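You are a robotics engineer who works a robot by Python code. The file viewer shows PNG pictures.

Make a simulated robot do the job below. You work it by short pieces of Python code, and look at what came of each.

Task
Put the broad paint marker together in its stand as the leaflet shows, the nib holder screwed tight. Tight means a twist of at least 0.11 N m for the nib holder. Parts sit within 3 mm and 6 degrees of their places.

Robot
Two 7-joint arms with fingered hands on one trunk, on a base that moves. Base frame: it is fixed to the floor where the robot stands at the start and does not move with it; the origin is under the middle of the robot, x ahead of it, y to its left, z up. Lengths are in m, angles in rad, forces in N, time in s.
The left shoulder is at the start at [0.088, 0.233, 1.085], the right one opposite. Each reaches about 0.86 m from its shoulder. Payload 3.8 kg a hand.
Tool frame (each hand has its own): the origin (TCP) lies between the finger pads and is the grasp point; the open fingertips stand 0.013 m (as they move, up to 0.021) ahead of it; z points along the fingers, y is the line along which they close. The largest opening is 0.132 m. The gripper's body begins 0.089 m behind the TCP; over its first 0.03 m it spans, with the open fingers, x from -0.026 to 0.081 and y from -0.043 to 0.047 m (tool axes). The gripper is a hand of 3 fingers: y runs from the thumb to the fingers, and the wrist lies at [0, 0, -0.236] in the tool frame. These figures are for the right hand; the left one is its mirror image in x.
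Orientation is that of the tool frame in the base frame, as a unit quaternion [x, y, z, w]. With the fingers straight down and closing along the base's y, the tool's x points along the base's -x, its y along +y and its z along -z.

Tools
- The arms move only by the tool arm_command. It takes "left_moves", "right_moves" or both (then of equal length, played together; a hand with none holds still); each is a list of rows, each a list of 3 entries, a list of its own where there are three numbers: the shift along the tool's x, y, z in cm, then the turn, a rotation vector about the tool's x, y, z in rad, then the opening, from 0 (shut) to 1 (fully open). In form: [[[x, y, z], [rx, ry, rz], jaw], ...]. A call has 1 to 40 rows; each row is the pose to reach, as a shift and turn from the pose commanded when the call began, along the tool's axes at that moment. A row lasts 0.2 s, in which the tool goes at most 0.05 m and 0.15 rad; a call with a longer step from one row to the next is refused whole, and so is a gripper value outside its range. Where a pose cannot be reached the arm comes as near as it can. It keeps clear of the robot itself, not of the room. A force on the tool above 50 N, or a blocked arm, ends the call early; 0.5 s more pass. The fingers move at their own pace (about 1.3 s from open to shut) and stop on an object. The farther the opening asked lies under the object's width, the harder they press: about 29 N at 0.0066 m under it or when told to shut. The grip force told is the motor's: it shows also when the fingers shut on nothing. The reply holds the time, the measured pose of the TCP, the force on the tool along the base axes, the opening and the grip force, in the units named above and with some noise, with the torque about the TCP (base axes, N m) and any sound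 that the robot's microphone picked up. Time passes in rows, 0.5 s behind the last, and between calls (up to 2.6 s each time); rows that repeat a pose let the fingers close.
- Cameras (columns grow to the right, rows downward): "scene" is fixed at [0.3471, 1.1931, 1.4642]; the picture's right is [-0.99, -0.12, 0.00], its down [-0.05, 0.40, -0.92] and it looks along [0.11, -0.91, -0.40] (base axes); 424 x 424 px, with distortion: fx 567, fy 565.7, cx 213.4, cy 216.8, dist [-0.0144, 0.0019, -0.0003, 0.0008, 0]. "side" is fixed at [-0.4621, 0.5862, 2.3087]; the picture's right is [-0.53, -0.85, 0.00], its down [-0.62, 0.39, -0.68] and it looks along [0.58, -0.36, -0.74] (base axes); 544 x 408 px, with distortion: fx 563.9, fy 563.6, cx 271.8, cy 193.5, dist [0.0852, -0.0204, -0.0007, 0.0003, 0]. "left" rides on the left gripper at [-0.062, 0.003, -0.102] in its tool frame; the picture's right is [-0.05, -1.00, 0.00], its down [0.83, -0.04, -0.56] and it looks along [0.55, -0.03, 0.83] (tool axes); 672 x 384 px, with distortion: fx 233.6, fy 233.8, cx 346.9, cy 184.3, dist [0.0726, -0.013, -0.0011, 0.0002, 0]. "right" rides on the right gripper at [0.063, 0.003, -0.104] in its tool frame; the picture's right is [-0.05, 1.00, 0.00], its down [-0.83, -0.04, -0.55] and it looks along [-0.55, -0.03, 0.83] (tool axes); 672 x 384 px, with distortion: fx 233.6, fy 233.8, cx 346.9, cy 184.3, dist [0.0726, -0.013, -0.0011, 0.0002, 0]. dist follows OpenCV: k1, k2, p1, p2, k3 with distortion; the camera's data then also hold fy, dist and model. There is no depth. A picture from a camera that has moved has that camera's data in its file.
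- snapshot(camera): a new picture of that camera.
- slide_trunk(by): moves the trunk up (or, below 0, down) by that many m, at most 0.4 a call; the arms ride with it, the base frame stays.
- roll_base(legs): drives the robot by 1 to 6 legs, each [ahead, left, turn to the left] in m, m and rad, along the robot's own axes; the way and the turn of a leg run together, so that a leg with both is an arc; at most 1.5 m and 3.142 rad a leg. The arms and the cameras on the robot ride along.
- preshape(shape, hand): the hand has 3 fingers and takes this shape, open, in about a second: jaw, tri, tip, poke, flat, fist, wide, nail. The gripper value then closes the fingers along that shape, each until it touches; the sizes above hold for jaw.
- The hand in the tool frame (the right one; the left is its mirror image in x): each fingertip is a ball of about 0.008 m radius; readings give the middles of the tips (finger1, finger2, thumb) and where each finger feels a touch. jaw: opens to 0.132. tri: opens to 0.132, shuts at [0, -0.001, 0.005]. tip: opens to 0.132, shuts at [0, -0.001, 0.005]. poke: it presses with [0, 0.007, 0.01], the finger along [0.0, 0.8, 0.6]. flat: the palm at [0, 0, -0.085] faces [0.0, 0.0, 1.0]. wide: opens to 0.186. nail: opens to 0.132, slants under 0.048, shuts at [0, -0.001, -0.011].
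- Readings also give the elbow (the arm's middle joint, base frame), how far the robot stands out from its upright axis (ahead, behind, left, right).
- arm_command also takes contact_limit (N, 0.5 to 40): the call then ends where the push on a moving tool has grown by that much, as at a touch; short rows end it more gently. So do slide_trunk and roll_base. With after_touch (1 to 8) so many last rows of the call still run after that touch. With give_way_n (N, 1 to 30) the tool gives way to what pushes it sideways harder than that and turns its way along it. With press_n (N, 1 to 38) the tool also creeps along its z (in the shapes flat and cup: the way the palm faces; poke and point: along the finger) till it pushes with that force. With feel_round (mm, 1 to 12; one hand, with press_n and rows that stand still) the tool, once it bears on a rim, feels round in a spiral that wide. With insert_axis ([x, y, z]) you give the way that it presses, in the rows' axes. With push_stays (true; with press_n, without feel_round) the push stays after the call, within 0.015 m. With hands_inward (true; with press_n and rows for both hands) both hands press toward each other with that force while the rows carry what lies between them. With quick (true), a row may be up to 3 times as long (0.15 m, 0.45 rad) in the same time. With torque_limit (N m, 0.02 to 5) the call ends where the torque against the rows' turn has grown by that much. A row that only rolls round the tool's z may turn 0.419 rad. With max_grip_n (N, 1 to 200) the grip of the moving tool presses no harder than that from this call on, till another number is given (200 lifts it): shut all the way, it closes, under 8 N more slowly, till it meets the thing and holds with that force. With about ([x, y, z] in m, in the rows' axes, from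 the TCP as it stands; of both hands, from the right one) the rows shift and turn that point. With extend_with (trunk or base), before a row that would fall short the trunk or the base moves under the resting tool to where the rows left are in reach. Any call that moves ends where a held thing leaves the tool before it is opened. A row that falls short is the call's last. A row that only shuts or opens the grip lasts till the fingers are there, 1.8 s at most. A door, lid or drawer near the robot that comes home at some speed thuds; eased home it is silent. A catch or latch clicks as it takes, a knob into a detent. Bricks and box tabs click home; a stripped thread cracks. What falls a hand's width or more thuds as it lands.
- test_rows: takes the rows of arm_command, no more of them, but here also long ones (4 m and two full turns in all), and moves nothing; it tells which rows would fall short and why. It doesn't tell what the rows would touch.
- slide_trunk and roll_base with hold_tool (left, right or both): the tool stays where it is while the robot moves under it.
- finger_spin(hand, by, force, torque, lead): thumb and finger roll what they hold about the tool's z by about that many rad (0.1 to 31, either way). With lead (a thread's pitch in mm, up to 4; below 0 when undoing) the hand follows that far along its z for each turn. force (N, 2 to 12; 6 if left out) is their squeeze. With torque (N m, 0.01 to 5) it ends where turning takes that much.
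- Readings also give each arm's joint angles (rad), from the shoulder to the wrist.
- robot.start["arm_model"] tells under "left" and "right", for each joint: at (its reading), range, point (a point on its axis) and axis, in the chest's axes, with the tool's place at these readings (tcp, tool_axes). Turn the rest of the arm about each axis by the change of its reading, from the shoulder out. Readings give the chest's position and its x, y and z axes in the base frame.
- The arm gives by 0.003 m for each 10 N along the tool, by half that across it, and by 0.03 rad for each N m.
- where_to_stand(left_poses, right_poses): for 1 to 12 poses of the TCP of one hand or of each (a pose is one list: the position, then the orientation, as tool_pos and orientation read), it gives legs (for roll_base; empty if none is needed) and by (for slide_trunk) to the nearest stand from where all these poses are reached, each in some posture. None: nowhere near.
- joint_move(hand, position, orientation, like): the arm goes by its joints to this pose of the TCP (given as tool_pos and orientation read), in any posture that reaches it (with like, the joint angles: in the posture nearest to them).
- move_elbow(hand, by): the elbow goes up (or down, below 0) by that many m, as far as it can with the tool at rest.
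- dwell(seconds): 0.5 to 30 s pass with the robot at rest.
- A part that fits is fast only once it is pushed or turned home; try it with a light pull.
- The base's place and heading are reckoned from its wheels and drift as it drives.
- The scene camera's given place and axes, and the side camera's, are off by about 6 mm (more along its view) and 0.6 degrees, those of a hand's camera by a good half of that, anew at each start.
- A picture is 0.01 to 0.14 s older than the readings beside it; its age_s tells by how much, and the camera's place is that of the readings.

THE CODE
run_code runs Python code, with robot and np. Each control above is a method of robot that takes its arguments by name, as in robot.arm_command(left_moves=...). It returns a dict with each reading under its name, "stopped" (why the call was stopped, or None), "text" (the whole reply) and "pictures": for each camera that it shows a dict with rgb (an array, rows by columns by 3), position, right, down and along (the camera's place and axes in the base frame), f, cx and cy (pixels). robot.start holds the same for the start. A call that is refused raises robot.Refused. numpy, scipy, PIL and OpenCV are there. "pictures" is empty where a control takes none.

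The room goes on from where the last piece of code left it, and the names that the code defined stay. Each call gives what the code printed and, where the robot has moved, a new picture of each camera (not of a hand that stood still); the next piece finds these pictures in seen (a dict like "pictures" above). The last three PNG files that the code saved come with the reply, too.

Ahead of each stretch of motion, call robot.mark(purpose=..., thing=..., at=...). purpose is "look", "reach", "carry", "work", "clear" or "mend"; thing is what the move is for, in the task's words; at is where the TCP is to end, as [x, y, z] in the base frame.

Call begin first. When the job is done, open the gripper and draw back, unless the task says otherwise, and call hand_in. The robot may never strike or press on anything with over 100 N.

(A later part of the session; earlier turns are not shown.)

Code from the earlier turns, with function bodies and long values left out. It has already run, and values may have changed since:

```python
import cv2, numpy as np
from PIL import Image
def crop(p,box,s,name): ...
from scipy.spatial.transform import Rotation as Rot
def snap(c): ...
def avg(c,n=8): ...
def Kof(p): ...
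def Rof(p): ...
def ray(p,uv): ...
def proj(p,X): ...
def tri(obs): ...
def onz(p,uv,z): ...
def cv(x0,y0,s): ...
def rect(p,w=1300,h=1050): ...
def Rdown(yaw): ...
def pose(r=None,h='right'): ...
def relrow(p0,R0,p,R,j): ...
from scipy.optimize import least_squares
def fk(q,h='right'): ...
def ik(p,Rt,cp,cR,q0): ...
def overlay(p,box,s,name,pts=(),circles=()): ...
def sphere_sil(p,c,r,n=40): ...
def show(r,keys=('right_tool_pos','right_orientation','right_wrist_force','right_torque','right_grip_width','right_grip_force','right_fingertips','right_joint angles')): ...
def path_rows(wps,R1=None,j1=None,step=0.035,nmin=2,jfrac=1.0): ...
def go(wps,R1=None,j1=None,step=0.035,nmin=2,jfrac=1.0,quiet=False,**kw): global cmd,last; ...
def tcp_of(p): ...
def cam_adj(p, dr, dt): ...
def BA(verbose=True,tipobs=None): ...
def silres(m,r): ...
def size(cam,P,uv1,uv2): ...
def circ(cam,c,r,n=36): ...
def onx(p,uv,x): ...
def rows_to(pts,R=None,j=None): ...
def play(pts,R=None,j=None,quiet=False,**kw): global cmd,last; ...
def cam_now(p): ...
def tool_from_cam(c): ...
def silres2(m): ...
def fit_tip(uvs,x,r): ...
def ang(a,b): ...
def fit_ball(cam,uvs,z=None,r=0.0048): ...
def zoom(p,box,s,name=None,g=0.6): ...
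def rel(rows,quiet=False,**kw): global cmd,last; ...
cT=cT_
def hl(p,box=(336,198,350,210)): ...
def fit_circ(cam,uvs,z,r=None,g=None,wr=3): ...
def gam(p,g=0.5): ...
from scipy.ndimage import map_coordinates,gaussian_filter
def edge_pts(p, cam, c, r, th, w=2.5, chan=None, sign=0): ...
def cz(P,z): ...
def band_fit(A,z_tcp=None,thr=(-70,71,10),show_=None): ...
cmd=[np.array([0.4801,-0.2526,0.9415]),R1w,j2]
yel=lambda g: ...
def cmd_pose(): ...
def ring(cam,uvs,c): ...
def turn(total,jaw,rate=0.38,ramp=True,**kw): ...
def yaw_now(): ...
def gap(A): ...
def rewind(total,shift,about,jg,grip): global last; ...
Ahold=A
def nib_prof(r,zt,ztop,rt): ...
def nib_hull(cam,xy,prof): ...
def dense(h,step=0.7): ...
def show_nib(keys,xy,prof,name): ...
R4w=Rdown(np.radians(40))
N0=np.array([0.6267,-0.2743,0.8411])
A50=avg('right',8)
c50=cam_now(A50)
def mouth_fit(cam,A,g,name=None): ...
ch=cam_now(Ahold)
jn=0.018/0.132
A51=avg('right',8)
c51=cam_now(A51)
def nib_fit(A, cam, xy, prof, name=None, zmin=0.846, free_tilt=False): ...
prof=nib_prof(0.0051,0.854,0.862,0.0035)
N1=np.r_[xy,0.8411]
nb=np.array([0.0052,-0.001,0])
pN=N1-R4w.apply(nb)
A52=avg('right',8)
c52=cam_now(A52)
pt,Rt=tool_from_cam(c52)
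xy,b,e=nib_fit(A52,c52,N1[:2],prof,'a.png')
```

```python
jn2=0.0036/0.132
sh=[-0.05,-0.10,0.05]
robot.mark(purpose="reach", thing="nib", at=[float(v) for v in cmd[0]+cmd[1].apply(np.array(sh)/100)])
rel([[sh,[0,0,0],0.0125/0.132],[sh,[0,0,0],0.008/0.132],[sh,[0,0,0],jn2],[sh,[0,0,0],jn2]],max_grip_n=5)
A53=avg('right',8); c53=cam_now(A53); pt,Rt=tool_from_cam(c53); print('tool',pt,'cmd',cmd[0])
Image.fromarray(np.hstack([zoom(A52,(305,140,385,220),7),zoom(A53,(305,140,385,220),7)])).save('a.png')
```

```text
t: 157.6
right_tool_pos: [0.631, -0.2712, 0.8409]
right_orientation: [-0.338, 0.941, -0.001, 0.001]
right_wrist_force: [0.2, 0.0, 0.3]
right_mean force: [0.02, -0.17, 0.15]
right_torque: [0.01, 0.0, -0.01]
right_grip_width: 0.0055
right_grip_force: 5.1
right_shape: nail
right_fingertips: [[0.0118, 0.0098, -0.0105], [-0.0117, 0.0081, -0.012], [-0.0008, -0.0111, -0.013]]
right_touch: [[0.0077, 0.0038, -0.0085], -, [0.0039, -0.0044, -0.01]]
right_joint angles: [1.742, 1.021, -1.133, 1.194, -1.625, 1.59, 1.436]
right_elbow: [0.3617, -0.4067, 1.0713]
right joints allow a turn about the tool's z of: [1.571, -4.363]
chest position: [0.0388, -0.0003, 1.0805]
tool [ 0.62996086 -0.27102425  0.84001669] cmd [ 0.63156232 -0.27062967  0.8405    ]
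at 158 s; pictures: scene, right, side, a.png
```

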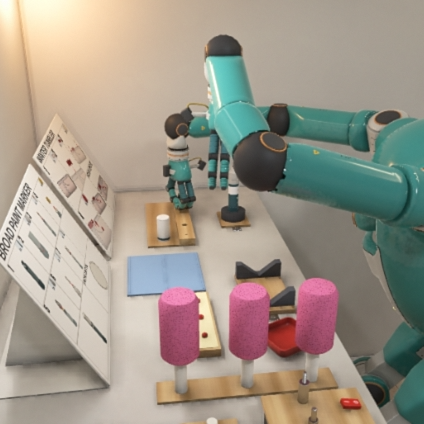

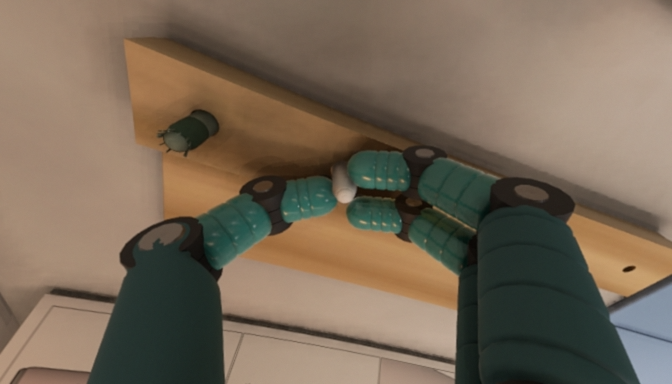

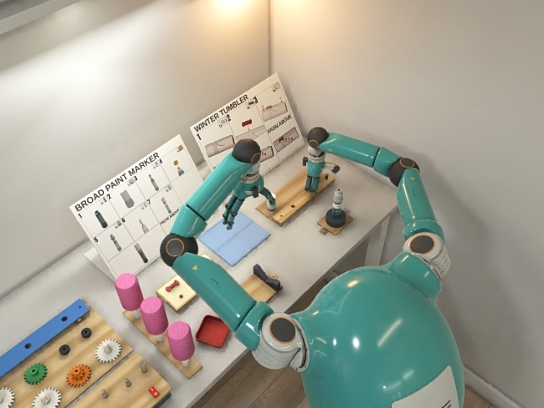

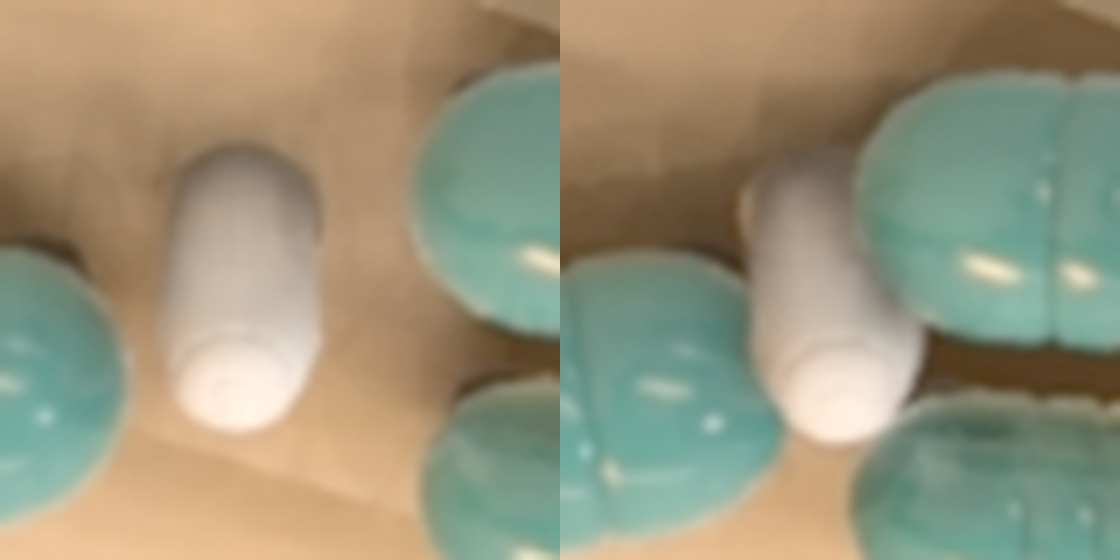

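```python
S53=avg('scene',12)
p0=cmd[0].copy()
robot.mark(purpose="carry", thing="nib", at=[float(p0[0]),float(p0[1]),float(p0[2]+0.026)])
rel([[[0,0,-z],[0,0,0],jn2] for z in (0.2,0.6,1.1,1.7,2.25,2.6)],max_grip_n=5)
A54=avg('right',12); c54=cam_now(A54); pt,Rt=tool_from_cam(c54); print('tool',pt,'cmd',cmd[0])
Image.fromarray(np.hstack([zoom(A53,(305,120,385,220),7),zoom(A54,(305,120,385,220),7)])).save('a.png')
S54=avg('scene',16)
Image.fromarray(np.hstack([zoom(S53,(160,175,205,225),13,g=1.0),zoom(S54,(160,175,205,225),13,g=1.0)])).save('b.png')
```

```text
t: 159.1
right_tool_pos: [0.6304, -0.2712, 0.8658]
right_orientation: [-0.338, 0.941, -0.001, 0.001]
right_wrist_force: [0.3, 0.1, 0.0]
right_torque: [-0.02, 0.0, -0.02]
right_grip_width: 0.0044
right_grip_force: 2.9
right_shape: nail
right_fingertips: [[0.0118, 0.0098, -0.0105], [-0.0117, 0.0081, -0.012], [-0.0002, -0.011, -0.0118]]
right_touch: [[0.0079, 0.0041, -0.0092], -, [0.0041, -0.0043, -0.0105]]
right_joint angles: [1.784, 1.03, -1.122, 1.19, -1.609, 1.637, 1.438]
right_elbow: [0.3628, -0.3976, 1.0841]
right joints allow a turn about the tool's z of: [1.571, -4.363]
chest position: [0.0387, -0.0003, 1.0805]
tool [ 0.63020913 -0.27007622  0.86665415] cmd [ 0.63156232 -0.27062967  0.8665    ]
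at 159 s; pictures: scene, right, side, a.png, b.png
```

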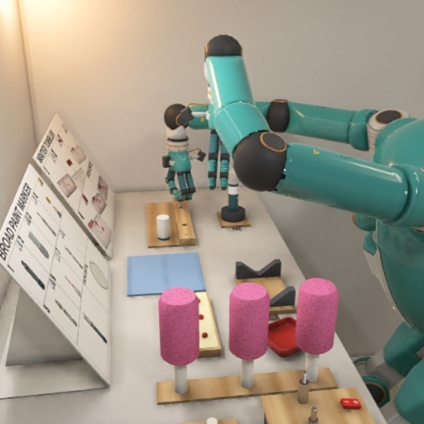

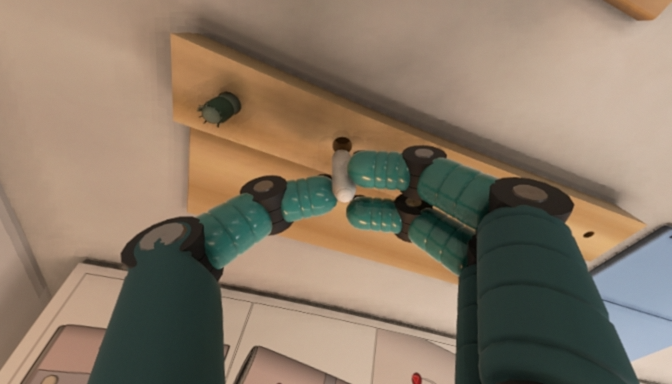

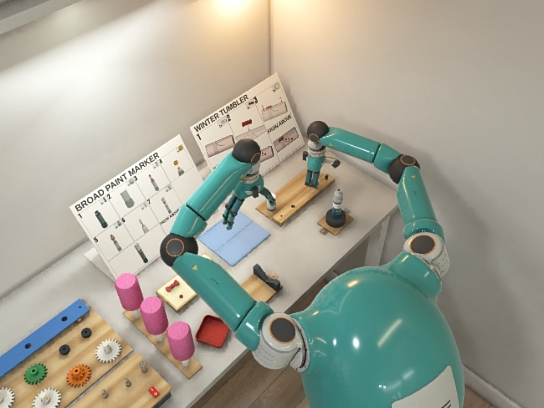

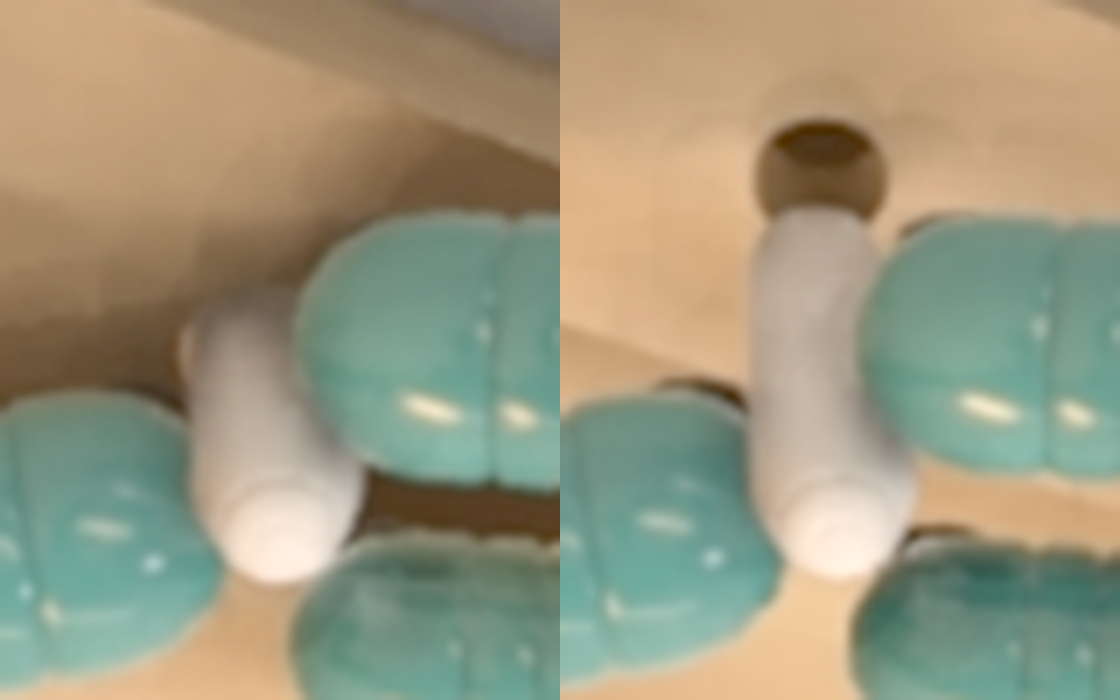

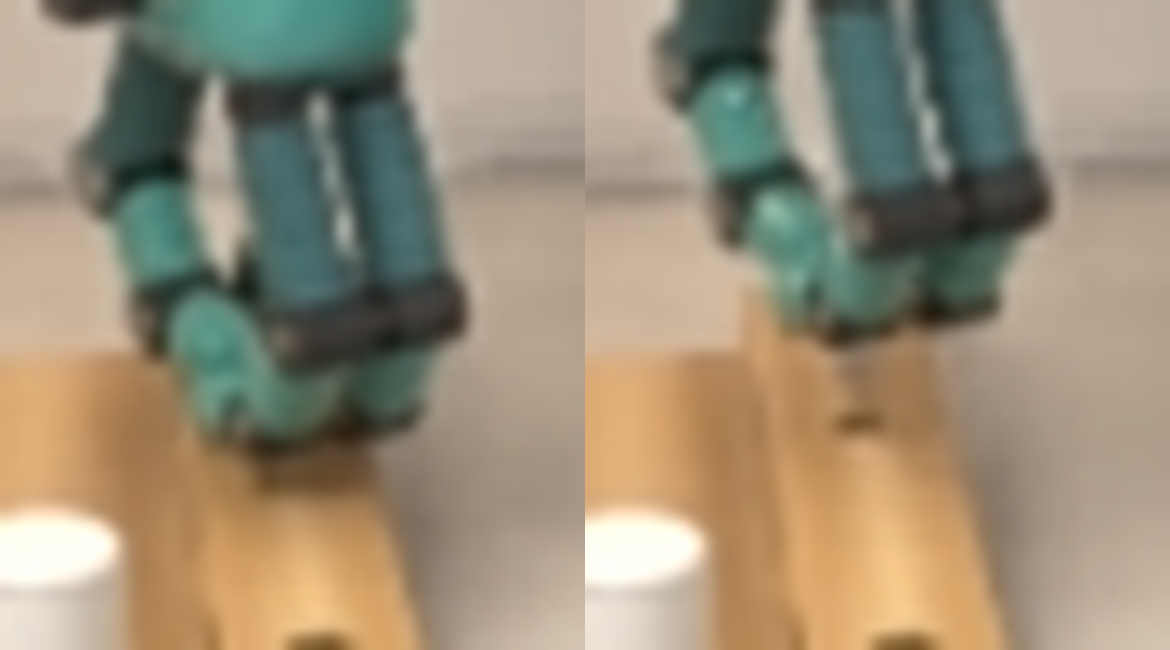

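```python
g=np.array([0.6272,-0.2743,0.8411])
th=np.radians(np.r_[np.arange(0,360,12)])
cc=dict(c54); 
# directions: camera side of the hole is -(cos40,sin40)
thn=np.radians(220+np.arange(-110,111,10))
for w in (3,2):
    E=edge_pts(A54,c54,g,0.0055,thn,w=w,chan=lambda q:q[...,0],sign=1)
    v,e=fit_circ(c54,E,g[2],None,g=g[:2]); g=np.r_[v[:2],g[2]]
print(g,v[2],e,'tool',Rt.inv().apply(g-pt))
cs_=[circ(c54,g,v[2],40)]+[circ(c54,g-[0,0,d],v[2],40)[2:8] for d in (0.010,0.012,0.014,0.016,0.018)]
overlay(gam(A54),(322,128,366,168),24,'a.png',pts=E,circles=cs_)
col=A54['rgb'][130:160,341:344].astype(float).mean(1); print(np.c_[np.arange(130,160),col].round(0))
far=np.array([np.cos(np.radians(40)),np.sin(np.radians(40)),0])
for d in (0.010,0.012,0.014,0.016,0.018): print(d,proj(c54,g-[0,0,d]+v[2]*far)[0])
```

```text
[ 0.62669509 -0.27461658  0.8411    ] 0.00541290018215026 0.08796035364077875 tool [ 0.00566075 -0.00119994  0.02554395]
[[130. 122.  89.  57.]
 [131. 120.  88.  56.]
 [132. 119.  87.  56.]
 [133. 120.  89.  57.]
 [134. 122.  91.  59.]
 [135. 121.  91.  62.]
 [136. 103.  78.  53.]
 [137.  57.  36.  18.]
 [138.  28.  12.   0.]
 [139.  29.  15.   4.]
 [140.  29.  16.   5.]
 [141.  29.  15.   4.]
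 [142.  29.  15.   3.]
 [143.  33.  18.   5.]
 [144.  43.  26.  11.]
 [145.  46.  28.  11.]
 [146.  46.  27.  10.]
 [147.  43.  25.   9.]
 [148.  42.  25.   9.]
 [149.  61.  43.  28.]
 [150.  91.  73.  57.]
 [151. 105.  86.  69.]
 [152. 112.  93.  76.]
 [153. 117.  98.  81.]
 [154. 118. 100.  83.]
 [155. 120. 102.  85.]
 [156. 122. 104.  87.]
 [157. 122. 104.  87.]
 [158. 124. 105.  88.]
 [159. 126. 107.  90.]]
0.01 [342.68245863 146.97384152]
0.012 [342.72636158 145.59382796]
0.014 [342.76926124 144.24464395]
0.016 [342.81119223 142.92525058]
0.018 [342.85218758 141.63465593]
at 159 s; pictures: a.png
```

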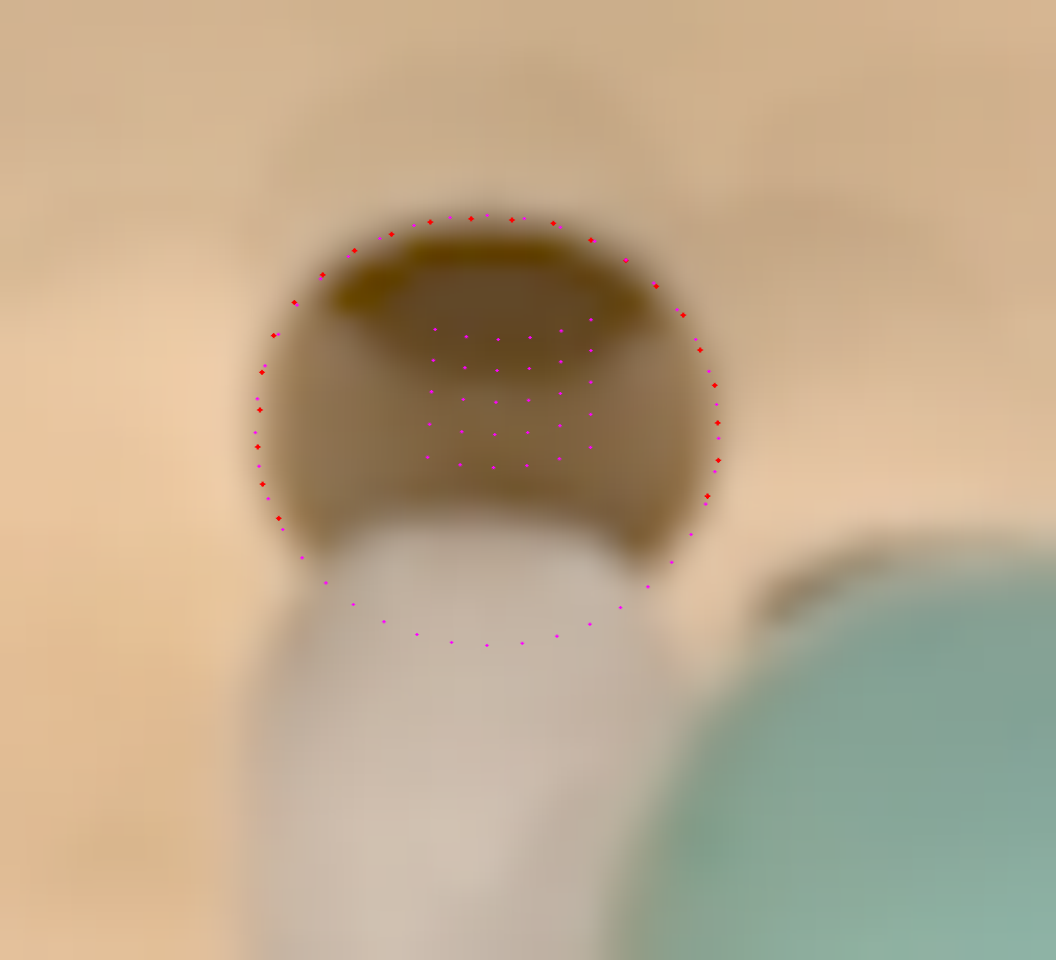

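```python
def nib3(v,r=0.0049,zb=0.015,ch=0.0012):
    # v: x,y at tool z=-0.01, slopes dx/dz, dy/dz
    pr=[(zb,r-ch),(zb-ch*1.5,r),(-0.0135,r),(-0.0195,0.0034),(-0.021,0.0022),(-0.0215,0.001)]
    th=np.linspace(0,2*np.pi,48,endpoint=False)
    ax=np.array([v[2],v[3],1]);ax/=np.linalg.norm(ax);e1=np.cross([0,1,0],ax);e1/=np.linalg.norm(e1);e2=np.cross(ax,e1)
    return np.vstack([np.array([v[0],v[1],-0.01])+ax*(z+0.01)+rr*(np.outer(np.cos(th),e1)+np.outer(np.sin(th),e2)) for z,rr in pr])
def hull3(v,**k): return cv2.convexHull(proj(cT,nib3(v,**k)).astype(np.float32))[:,0,:]
def show3(A,v,name,**k):
    cc=dict(cT);cc['rgb']=A['rgb']
    return overlay(gam(cc),(318,135,370,210),13,name,circles=[dense(hull3(v,**k),1.5)[::2]])
v0=[0.006,-0.0001,0.0,-0.06]
Image.fromarray(np.hstack([show3(A54,v0,None),show3(A52,[0.005,-0.0019,0,0],None,zb=0.0005,ch=0.0001)])).save('a.png')
```

```text
Traceback (most recent call last):
  File "code94", line 12, in <module>
    Image.fromarray(np.hstack([show3(A54,v0,None),show3(A52,[0.005,-0.0019,0,0],None,zb=0.0005,ch=0.0001)])).save('a.png')
                                                  ~~~~~^^^^^^^^^^^^^^^^^^^^^^^^^^^^^^^^^^^^^^^^^^^^^^^^^^
  File "code94", line 10, in show3
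    return overlay(gam(cc),(318,135,370,210),13,name,circles=[dense(hull3(v,**k),1.5)[::2]])
                                                                    ~~~~~^^^^^^^
  File "code94", line 7, in hull3
    def hull3(v,**k): return cv2.convexHull(proj(cT,nib3(v,**k)).astype(np.float32))[:,0,:]
                                                    ~~~~^^^^^^^
  File "code94", line 5, in nib3
    ax=np.array([v[2],v[3],1]);ax/=np.linalg.norm(ax);e1=np.cross([0,1,0],ax);e1/=np.linalg.norm(e1);e2=np.cross(ax,e1)
                               ^^^^^^^^^^^^^^^^^^^^^^
numpy._core._exceptions._UFuncOutputCastingError: Cannot cast ufunc 'divide' output from dtype('float64') to dtype('int64') with casting rule 'same_kind'
at 159 s; pictures: none, as the robot has not moved
```

```python
Image.fromarray(np.hstack([show3(A54,v0,None),show3(A52,[0.005,-0.0019,0.,0.],None,zb=0.0005,ch=0.0001)])).save('a.png')
```

```text
at 159 s; pictures: a.png
```

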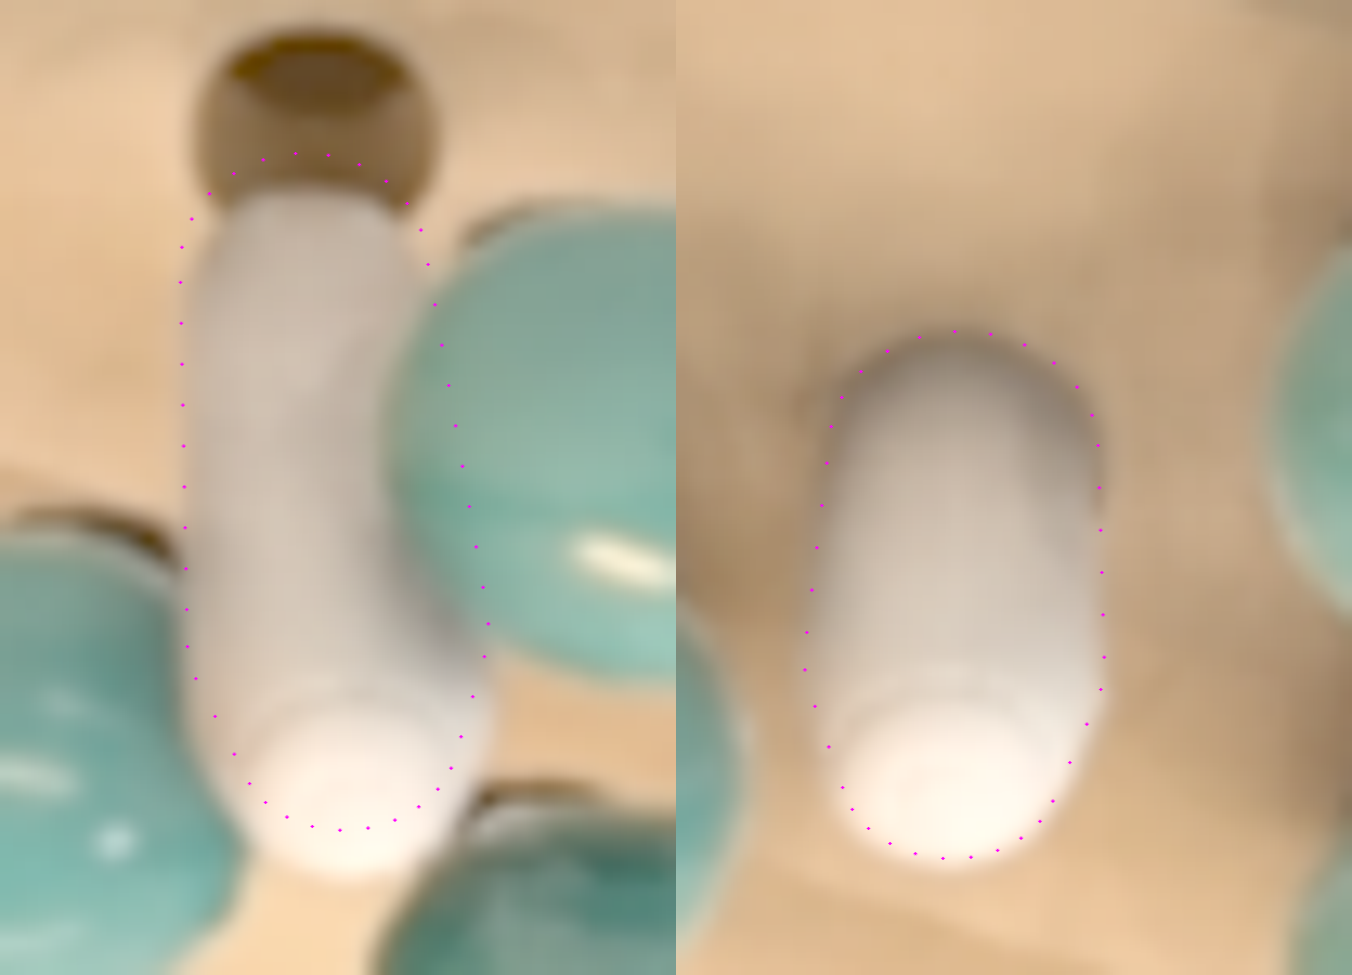

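```python
nbot=np.array([0.0048,-0.0016,0.015]); nax=np.array([0,-0.06,1.0])
R5w=R4w*Rot.from_rotvec([-0.06,0,0]); print(R5w.apply(nax))
H0=np.array([0.4772,-0.2522,0.9775])
pH=H0+[0,0,0.008]-R5w.apply(nbot); print(pH)
robot.mark(purpose="carry", thing="nib", at=[float(v) for v in pH])
p0=cmd[0]
go([[p0[0]-0.004,p0[1]+0.001,0.90],[0.575,-0.263,0.975],[0.515,-0.254,1.005],[pH[0]+0.006,pH[1],pH[2]+0.003],pH],R1=R5w,step=0.026,max_grip_n=5)
A55=avg('right',12); c55=cam_now(A55); pt,Rt=tool_from_cam(c55); print('tool',pt,'cmd',cmd[0],cmd_pose())
Image.fromarray(np.hstack([zoom(A54,(305,100,385,220),7),zoom(A55,(305,100,385,220),7)])).save('a.png')
```

```text
[-4.62640490e-05  5.51353466e-05 -1.00179838e+00]
[ 0.48042857 -0.24858018  1.00056895]
t: 162.0
right_tool_pos: [0.4793, -0.2474, 1.0009]
right_orientation: [-0.343, 0.939, 0.027, -0.011]
right_wrist_force: [0.9, 0.3, 0.4]
right_torque: [0.0, -0.03, -0.01]
right_grip_width: 0.0043
right_grip_force: 1.7
right_shape: nail
right_fingertips: [[0.0118, 0.0098, -0.0105], [-0.0116, 0.0092, -0.0108], [-0.0002, -0.011, -0.0118]]
right_touch: [[0.008, 0.0031, -0.0107], -, [0.0041, -0.0039, -0.012]]
right_joint angles: [1.936, 1.375, -1.04, 1.806, -1.253, 1.808, 1.82]
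right_elbow: [0.2939, -0.4731, 1.1542]
right joints allow a turn about the tool's z of: [1.222, -4.887]
chest position: [0.0394, 0.0004, 1.0802]
tool [ 0.4790098  -0.24767734  0.99996148] cmd [ 0.48042857 -0.24858018  1.00056895] [ 0.48095241 -0.24886563  1.00082662]
at 162 s; pictures: scene, right, side, a.png
```

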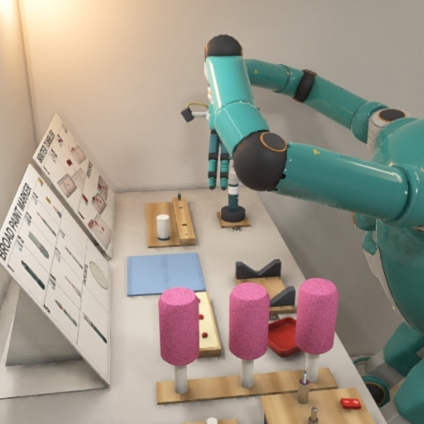

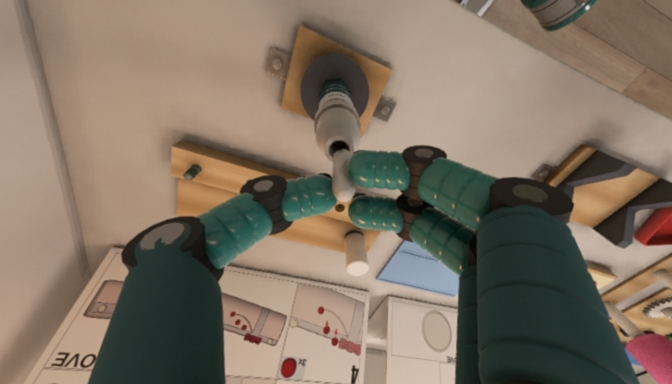

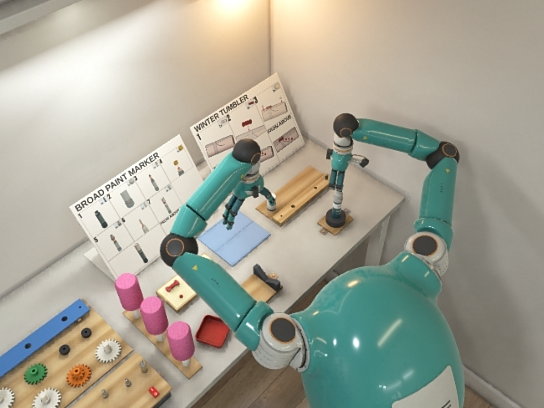

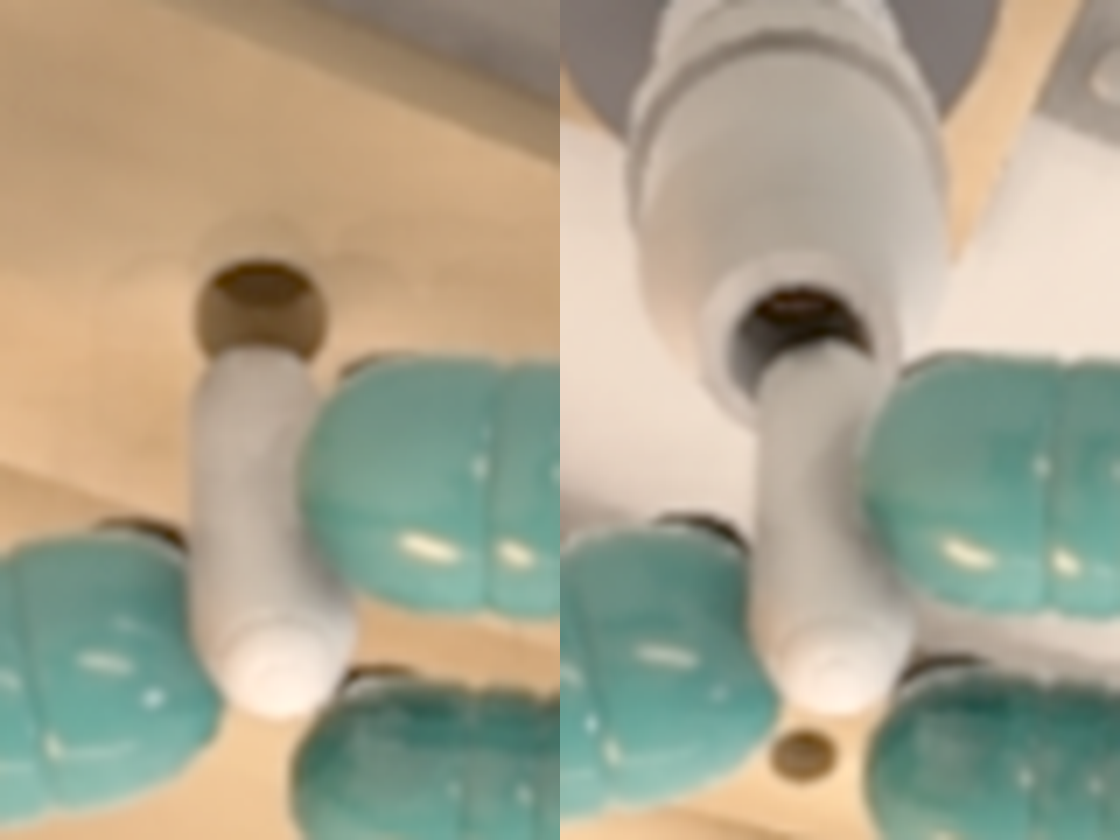

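```python
g=onz(c55,(339.3,150),0.9775)
thn=np.radians(220+np.arange(-70,111,10))
for sgn in (1,-1):
    thn=np.radians(220+sgn*np.arange(-70,111,10)); gg=g.copy()
    for w in (3,2):
        E=edge_pts(A55,c55,gg,0.0057,thn,w=w,chan=lambda q:q[...,0],sign=1)
        v,e=fit_circ(c55,E,gg[2],0.0057,g=gg[:2],wr=1); gg=np.r_[v[:2],gg[2]]
    print(sgn,gg,v[2],e,'tool',Rt.inv().apply(gg-pt))
    if sgn==1 or e<best[0]: best=(e,gg,E)
gm=best[1]
v1=[0.0048,-0.0002,0.012,-0.04]
cc=dict(cT);cc['rgb']=A55['rgb']
im1=overlay(gam(cc),(318,130,370,210),13,None,pts=best[2],circles=[dense(hull3(v1),1.5)[::2]])
cc['rgb']=A54['rgb']
im0=overlay(gam(cc),(318,130,370,210),13,None,circles=[dense(hull3([0.0046,-0.0001,0.003,-0.06]),1.5)[::2]])
Image.fromarray(np.hstack([im0,im1])).save('a.png')
```

```text
1 [ 0.47650792 -0.25186021  0.9775    ] 0.005703502339542336 0.16216093286523098 tool [ 0.00457265 -0.00290179  0.02233706]
-1 [ 0.4766869  -0.25157604  0.9775    ] 0.005947299345263215 0.6426778336256532 tool [ 0.00425267 -0.00279994  0.02234253]
at 162 s; pictures: a.png
```

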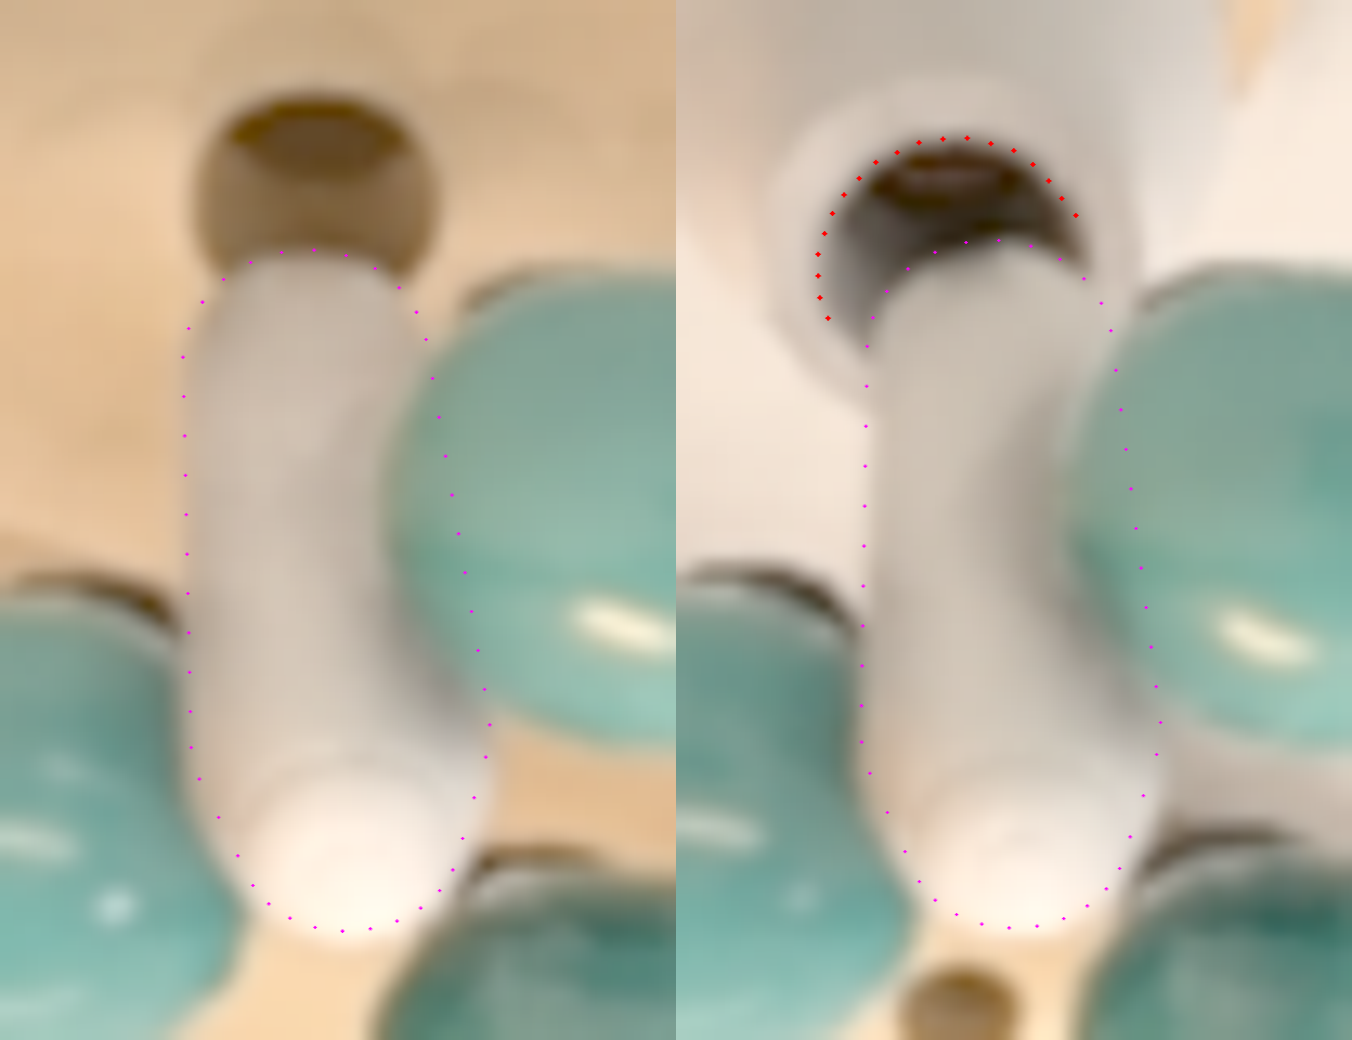

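```python
p1=cmd[0]+R5w.apply([-0.0006,-0.0001,0])+[0,0,-0.0055]
robot.mark(purpose="carry", thing="nib", at=[float(v) for v in p1])
go([p1],R1=R5w,step=0.003,max_grip_n=5)
A56=avg('right',12); c56=cam_now(A56); pt,Rt=tool_from_cam(c56); print('tool',pt,'cmd',cmd[0],cmd_pose())
Image.fromarray(np.hstack([zoom(A55,(305,100,385,220),7),zoom(A56,(305,100,385,220),7)])).save('a.png')
gg=np.array([0.4766,-0.2519,0.9775]); thn=np.radians(220+np.arange(-60,61,10))
for w in (3,2):
    E=edge_pts(A56,c56,gg,0.0057,thn,w=w,chan=lambda q:q[...,0],sign=1)
    v,e=fit_circ(c56,E,gg[2],0.0057,g=gg[:2],wr=5); gg=np.r_[v[:2],gg[2]]
print(gg,v[2],e,'tool',Rt.inv().apply(gg-pt))
cc=dict(cT);cc['rgb']=A56['rgb']
overlay(gam(cc),(318,130,370,210),13,'b.png',pts=E,circles=[dense(hull3(v1),1.5)[::2]]);
```

```text
t: 163.0
right_tool_pos: [0.4811, -0.2485, 0.9955]
right_orientation: [-0.343, 0.939, 0.027, -0.011]
right_wrist_force: [0.1, 0.0, 1.1]
right_torque: [0.0, -0.03, 0.01]
right_grip_width: 0.0032
right_grip_force: 1.8
right_shape: nail
right_fingertips: [[0.0118, 0.0098, -0.0105], [-0.0129, 0.0083, -0.0109], [-0.0002, -0.011, -0.0118]]
right_touch: [[0.0086, 0.0039, -0.0103], -, [0.0042, -0.0044, -0.0101]]
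right_joint angles: [1.925, 1.375, -1.042, 1.81, -1.258, 1.799, 1.817]
right_elbow: [0.2964, -0.4725, 1.1539]
right joints allow a turn about the tool's z of: [1.222, -4.887]
chest position: [0.0394, 0.0004, 1.0802]
tool [ 0.4806296  -0.24837079  0.99552926] cmd [ 0.48095236 -0.24827097  0.99506295] [ 0.48109335 -0.2485799   0.99514467]
[ 0.47731994 -0.25245323  0.9775    ] 0.0056996201921972 0.10130667628198767 tool [ 0.00512311 -0.00205316  0.01795028]
at 163 s; pictures: scene, right, side, a.png, b.png
```

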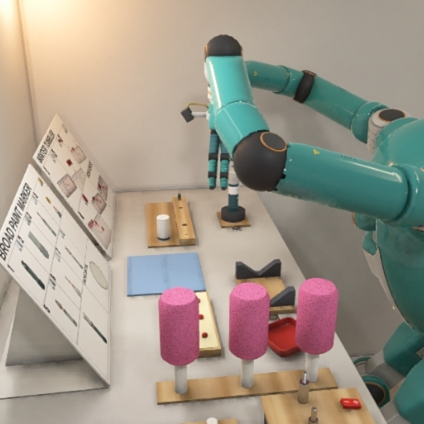

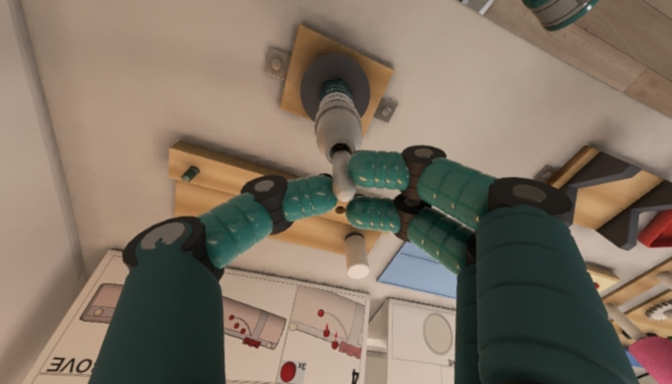

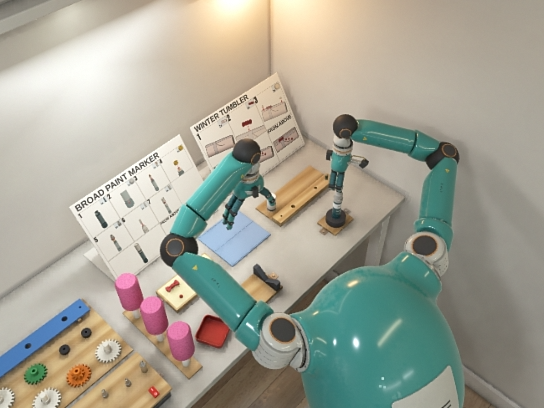

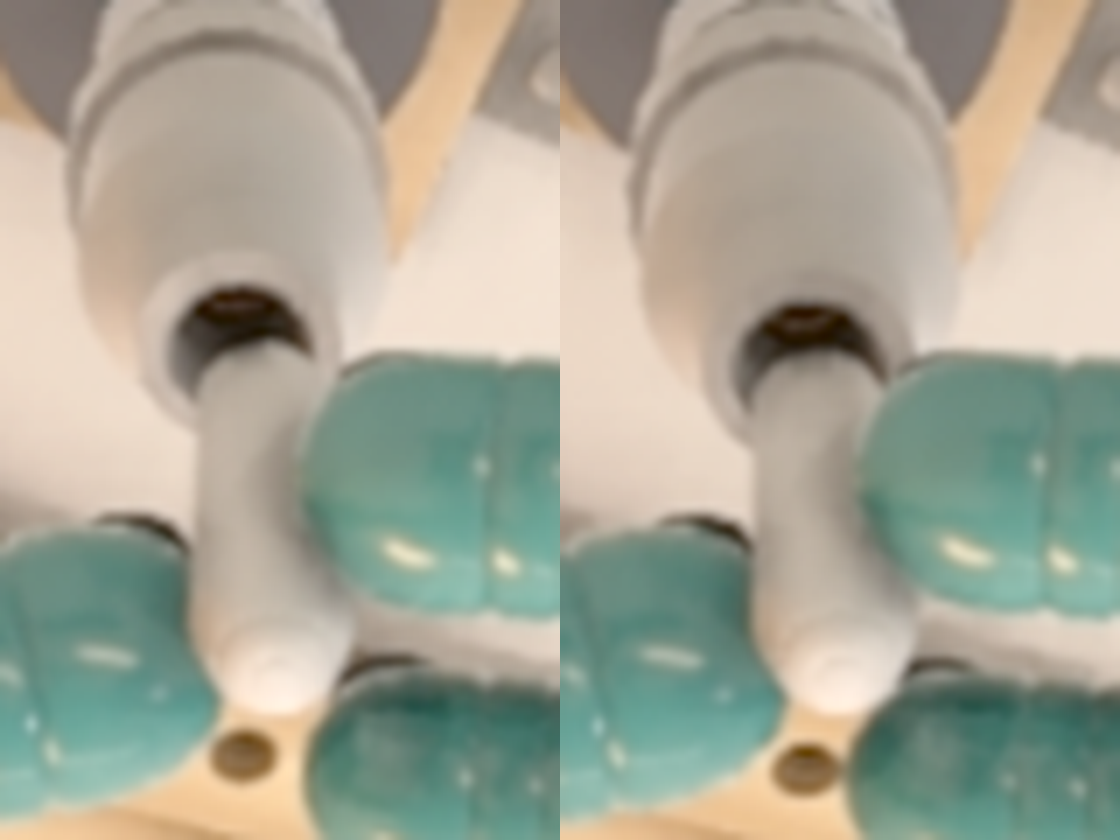

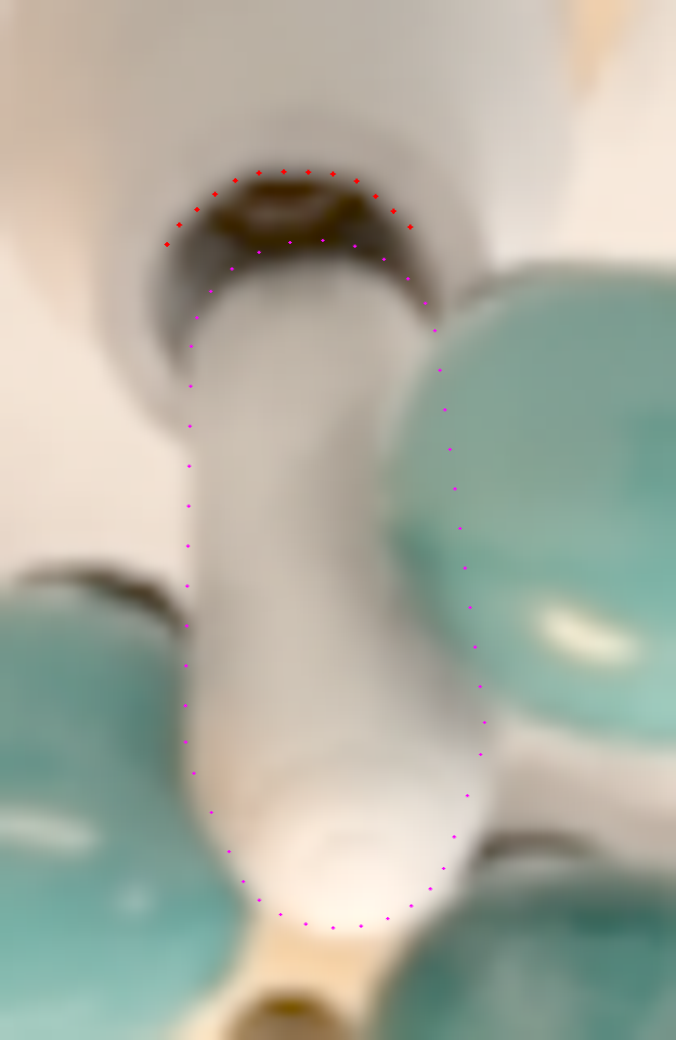

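```python
p0=cmd[0].copy()
p1=p0+R5w.apply([0.0002,-0.0007,0])
robot.mark(purpose="carry", thing="nib", at=[float(p1[0]),float(p1[1]),0.9765])
go([p1+[0,0,-0.003],np.r_[p1[:2],0.9765]],R1=R5w,step=0.0032,max_grip_n=5,contact_limit=2.5)
A57=avg('right',12); c57=cam_now(A57); pt,Rt=tool_from_cam(c57); print('tool',pt,'cmd',cmd[0],cmd_pose())
Image.fromarray(np.hstack([zoom(A56,(305,100,385,220),7),zoom(A57,(305,100,385,220),7)])).save('a.png')
```

```text
t: 165.0
right_tool_pos: [0.4819, -0.2493, 0.977]
right_orientation: [-0.343, 0.939, 0.027, -0.011]
right_wrist_force: [-1.1, -0.5, 0.0]
right_torque: [-0.01, 0.02, 0.01]
right_grip_width: 0.0041
right_grip_force: 2.7
right_shape: nail
right_fingertips: [[0.0118, 0.0098, -0.0105], [-0.0123, 0.0089, -0.0121], [-0.0002, -0.011, -0.0118]]
right_touch: [[0.0087, 0.0037, -0.0086], -, [0.0043, -0.0045, -0.0105]]
right_joint angles: [1.89, 1.379, -1.051, 1.831, -1.281, 1.763, 1.815]
right_elbow: [0.2942, -0.4732, 1.1461]
right joints allow a turn about the tool's z of: [1.222, -4.887]
chest position: [0.0394, 0.0004, 1.0802]
tool [ 0.48157068 -0.24834551  0.97723056] cmd [ 0.48124829 -0.2489348   0.9765    ] [ 0.48135947 -0.2495859   0.97673339]
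at 165 s; pictures: scene, right, side, a.png
```

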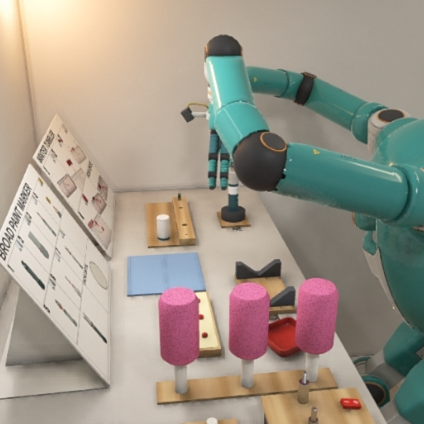

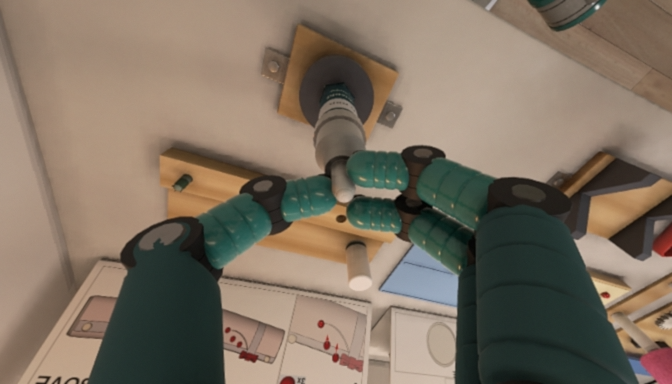

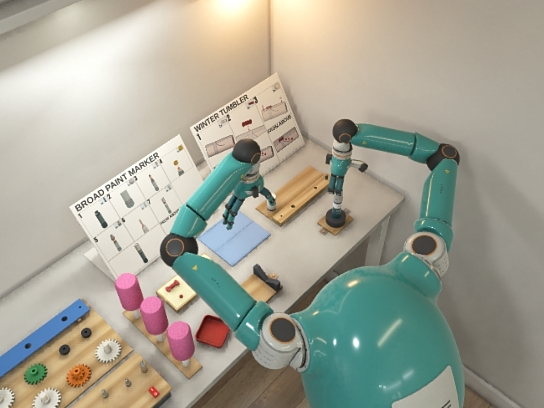

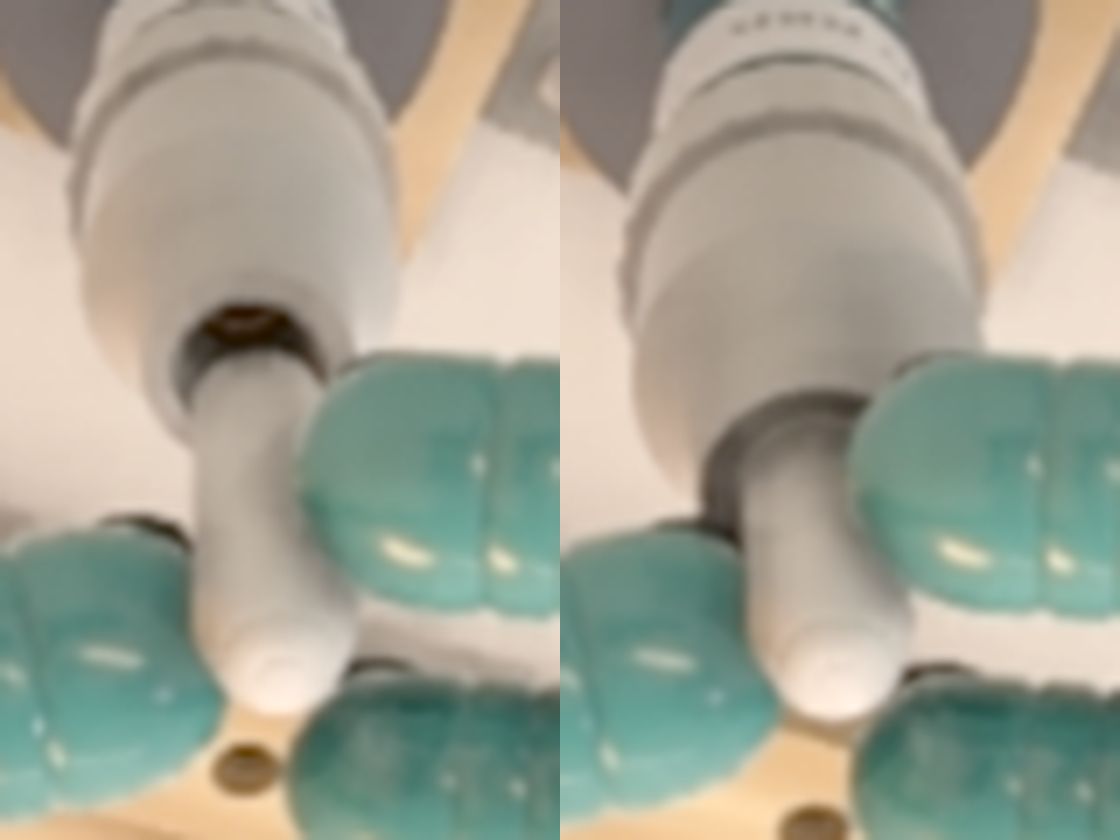

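```python
jn3=0.013/0.132
p0=cmd[0].copy()
Hn=np.array([0.4773,-0.2524,0.998])
tb=np.array([-0.0002,-0.0145,-0.003])   # pressing spot under the thumb
pP=Hn+[0,0,0.004]-R4w.apply(tb); print(pP)
robot.mark(purpose="clear", thing="nib", at=[float(v) for v in pP])
cmd0=list(cmd)
rows0=[[[0,0,0],[0,0,0],jn3]]
cmd[2]=jn3
rows,c1=path_rows([p0+[0,0,0.012],np.r_[p0[:2],pP[2]+0.001],pP],R4w,jn3,0.012)
rows=rows0+rows
print(robot.test_rows(right_moves=rows)['text'][:60])
last=robot.arm_command(right_moves=rows,max_grip_n=8); cmd=c1; show(last)
A58=avg('right',12); c58=cam_now(A58); pt,Rt=tool_from_cam(c58); print('tool',pt,'cmd',cmd[0],cmd_pose())
Image.fromarray(np.hstack([zoom(A57,(295,100,375,220),7),zoom(A58,(275,100,355,220),7)])).save('a.png')
```

```text
[ 0.46782637 -0.24142091  0.999     ]
every row is in reach
right fingertips at the last pose, as 
t: 167.2
right_tool_pos: [0.4676, -0.2414, 0.998]
right_orientation: [-0.343, 0.939, 0.001, -0.001]
right_wrist_force: [0.2, -0.2, -0.8]
right_torque: [0.01, 0.01, 0.05]
right_grip_width: 0.0115
right_grip_force: 0.0
right_shape: nail
right_fingertips: [[0.0113, 0.0143, -0.0108], [-0.0131, 0.0141, -0.0104], [-0.0016, -0.0147, -0.0122]]
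right_joint angles: [1.963, 1.389, -1.059, 1.899, -1.271, 1.794, 1.892]
right_elbow: [0.2913, -0.4735, 1.1583]
right joints allow a turn about the tool's z of: [1.047, -4.887]
chest position: [0.039, 0.0001, 1.0804]
tool [ 0.46724687 -0.24075931  0.99817167] cmd [ 0.46782637 -0.24142091  0.999     ] [ 0.46740055 -0.24222676  0.9992    ]
at 167 s; pictures: scene, right, side, a.png
```

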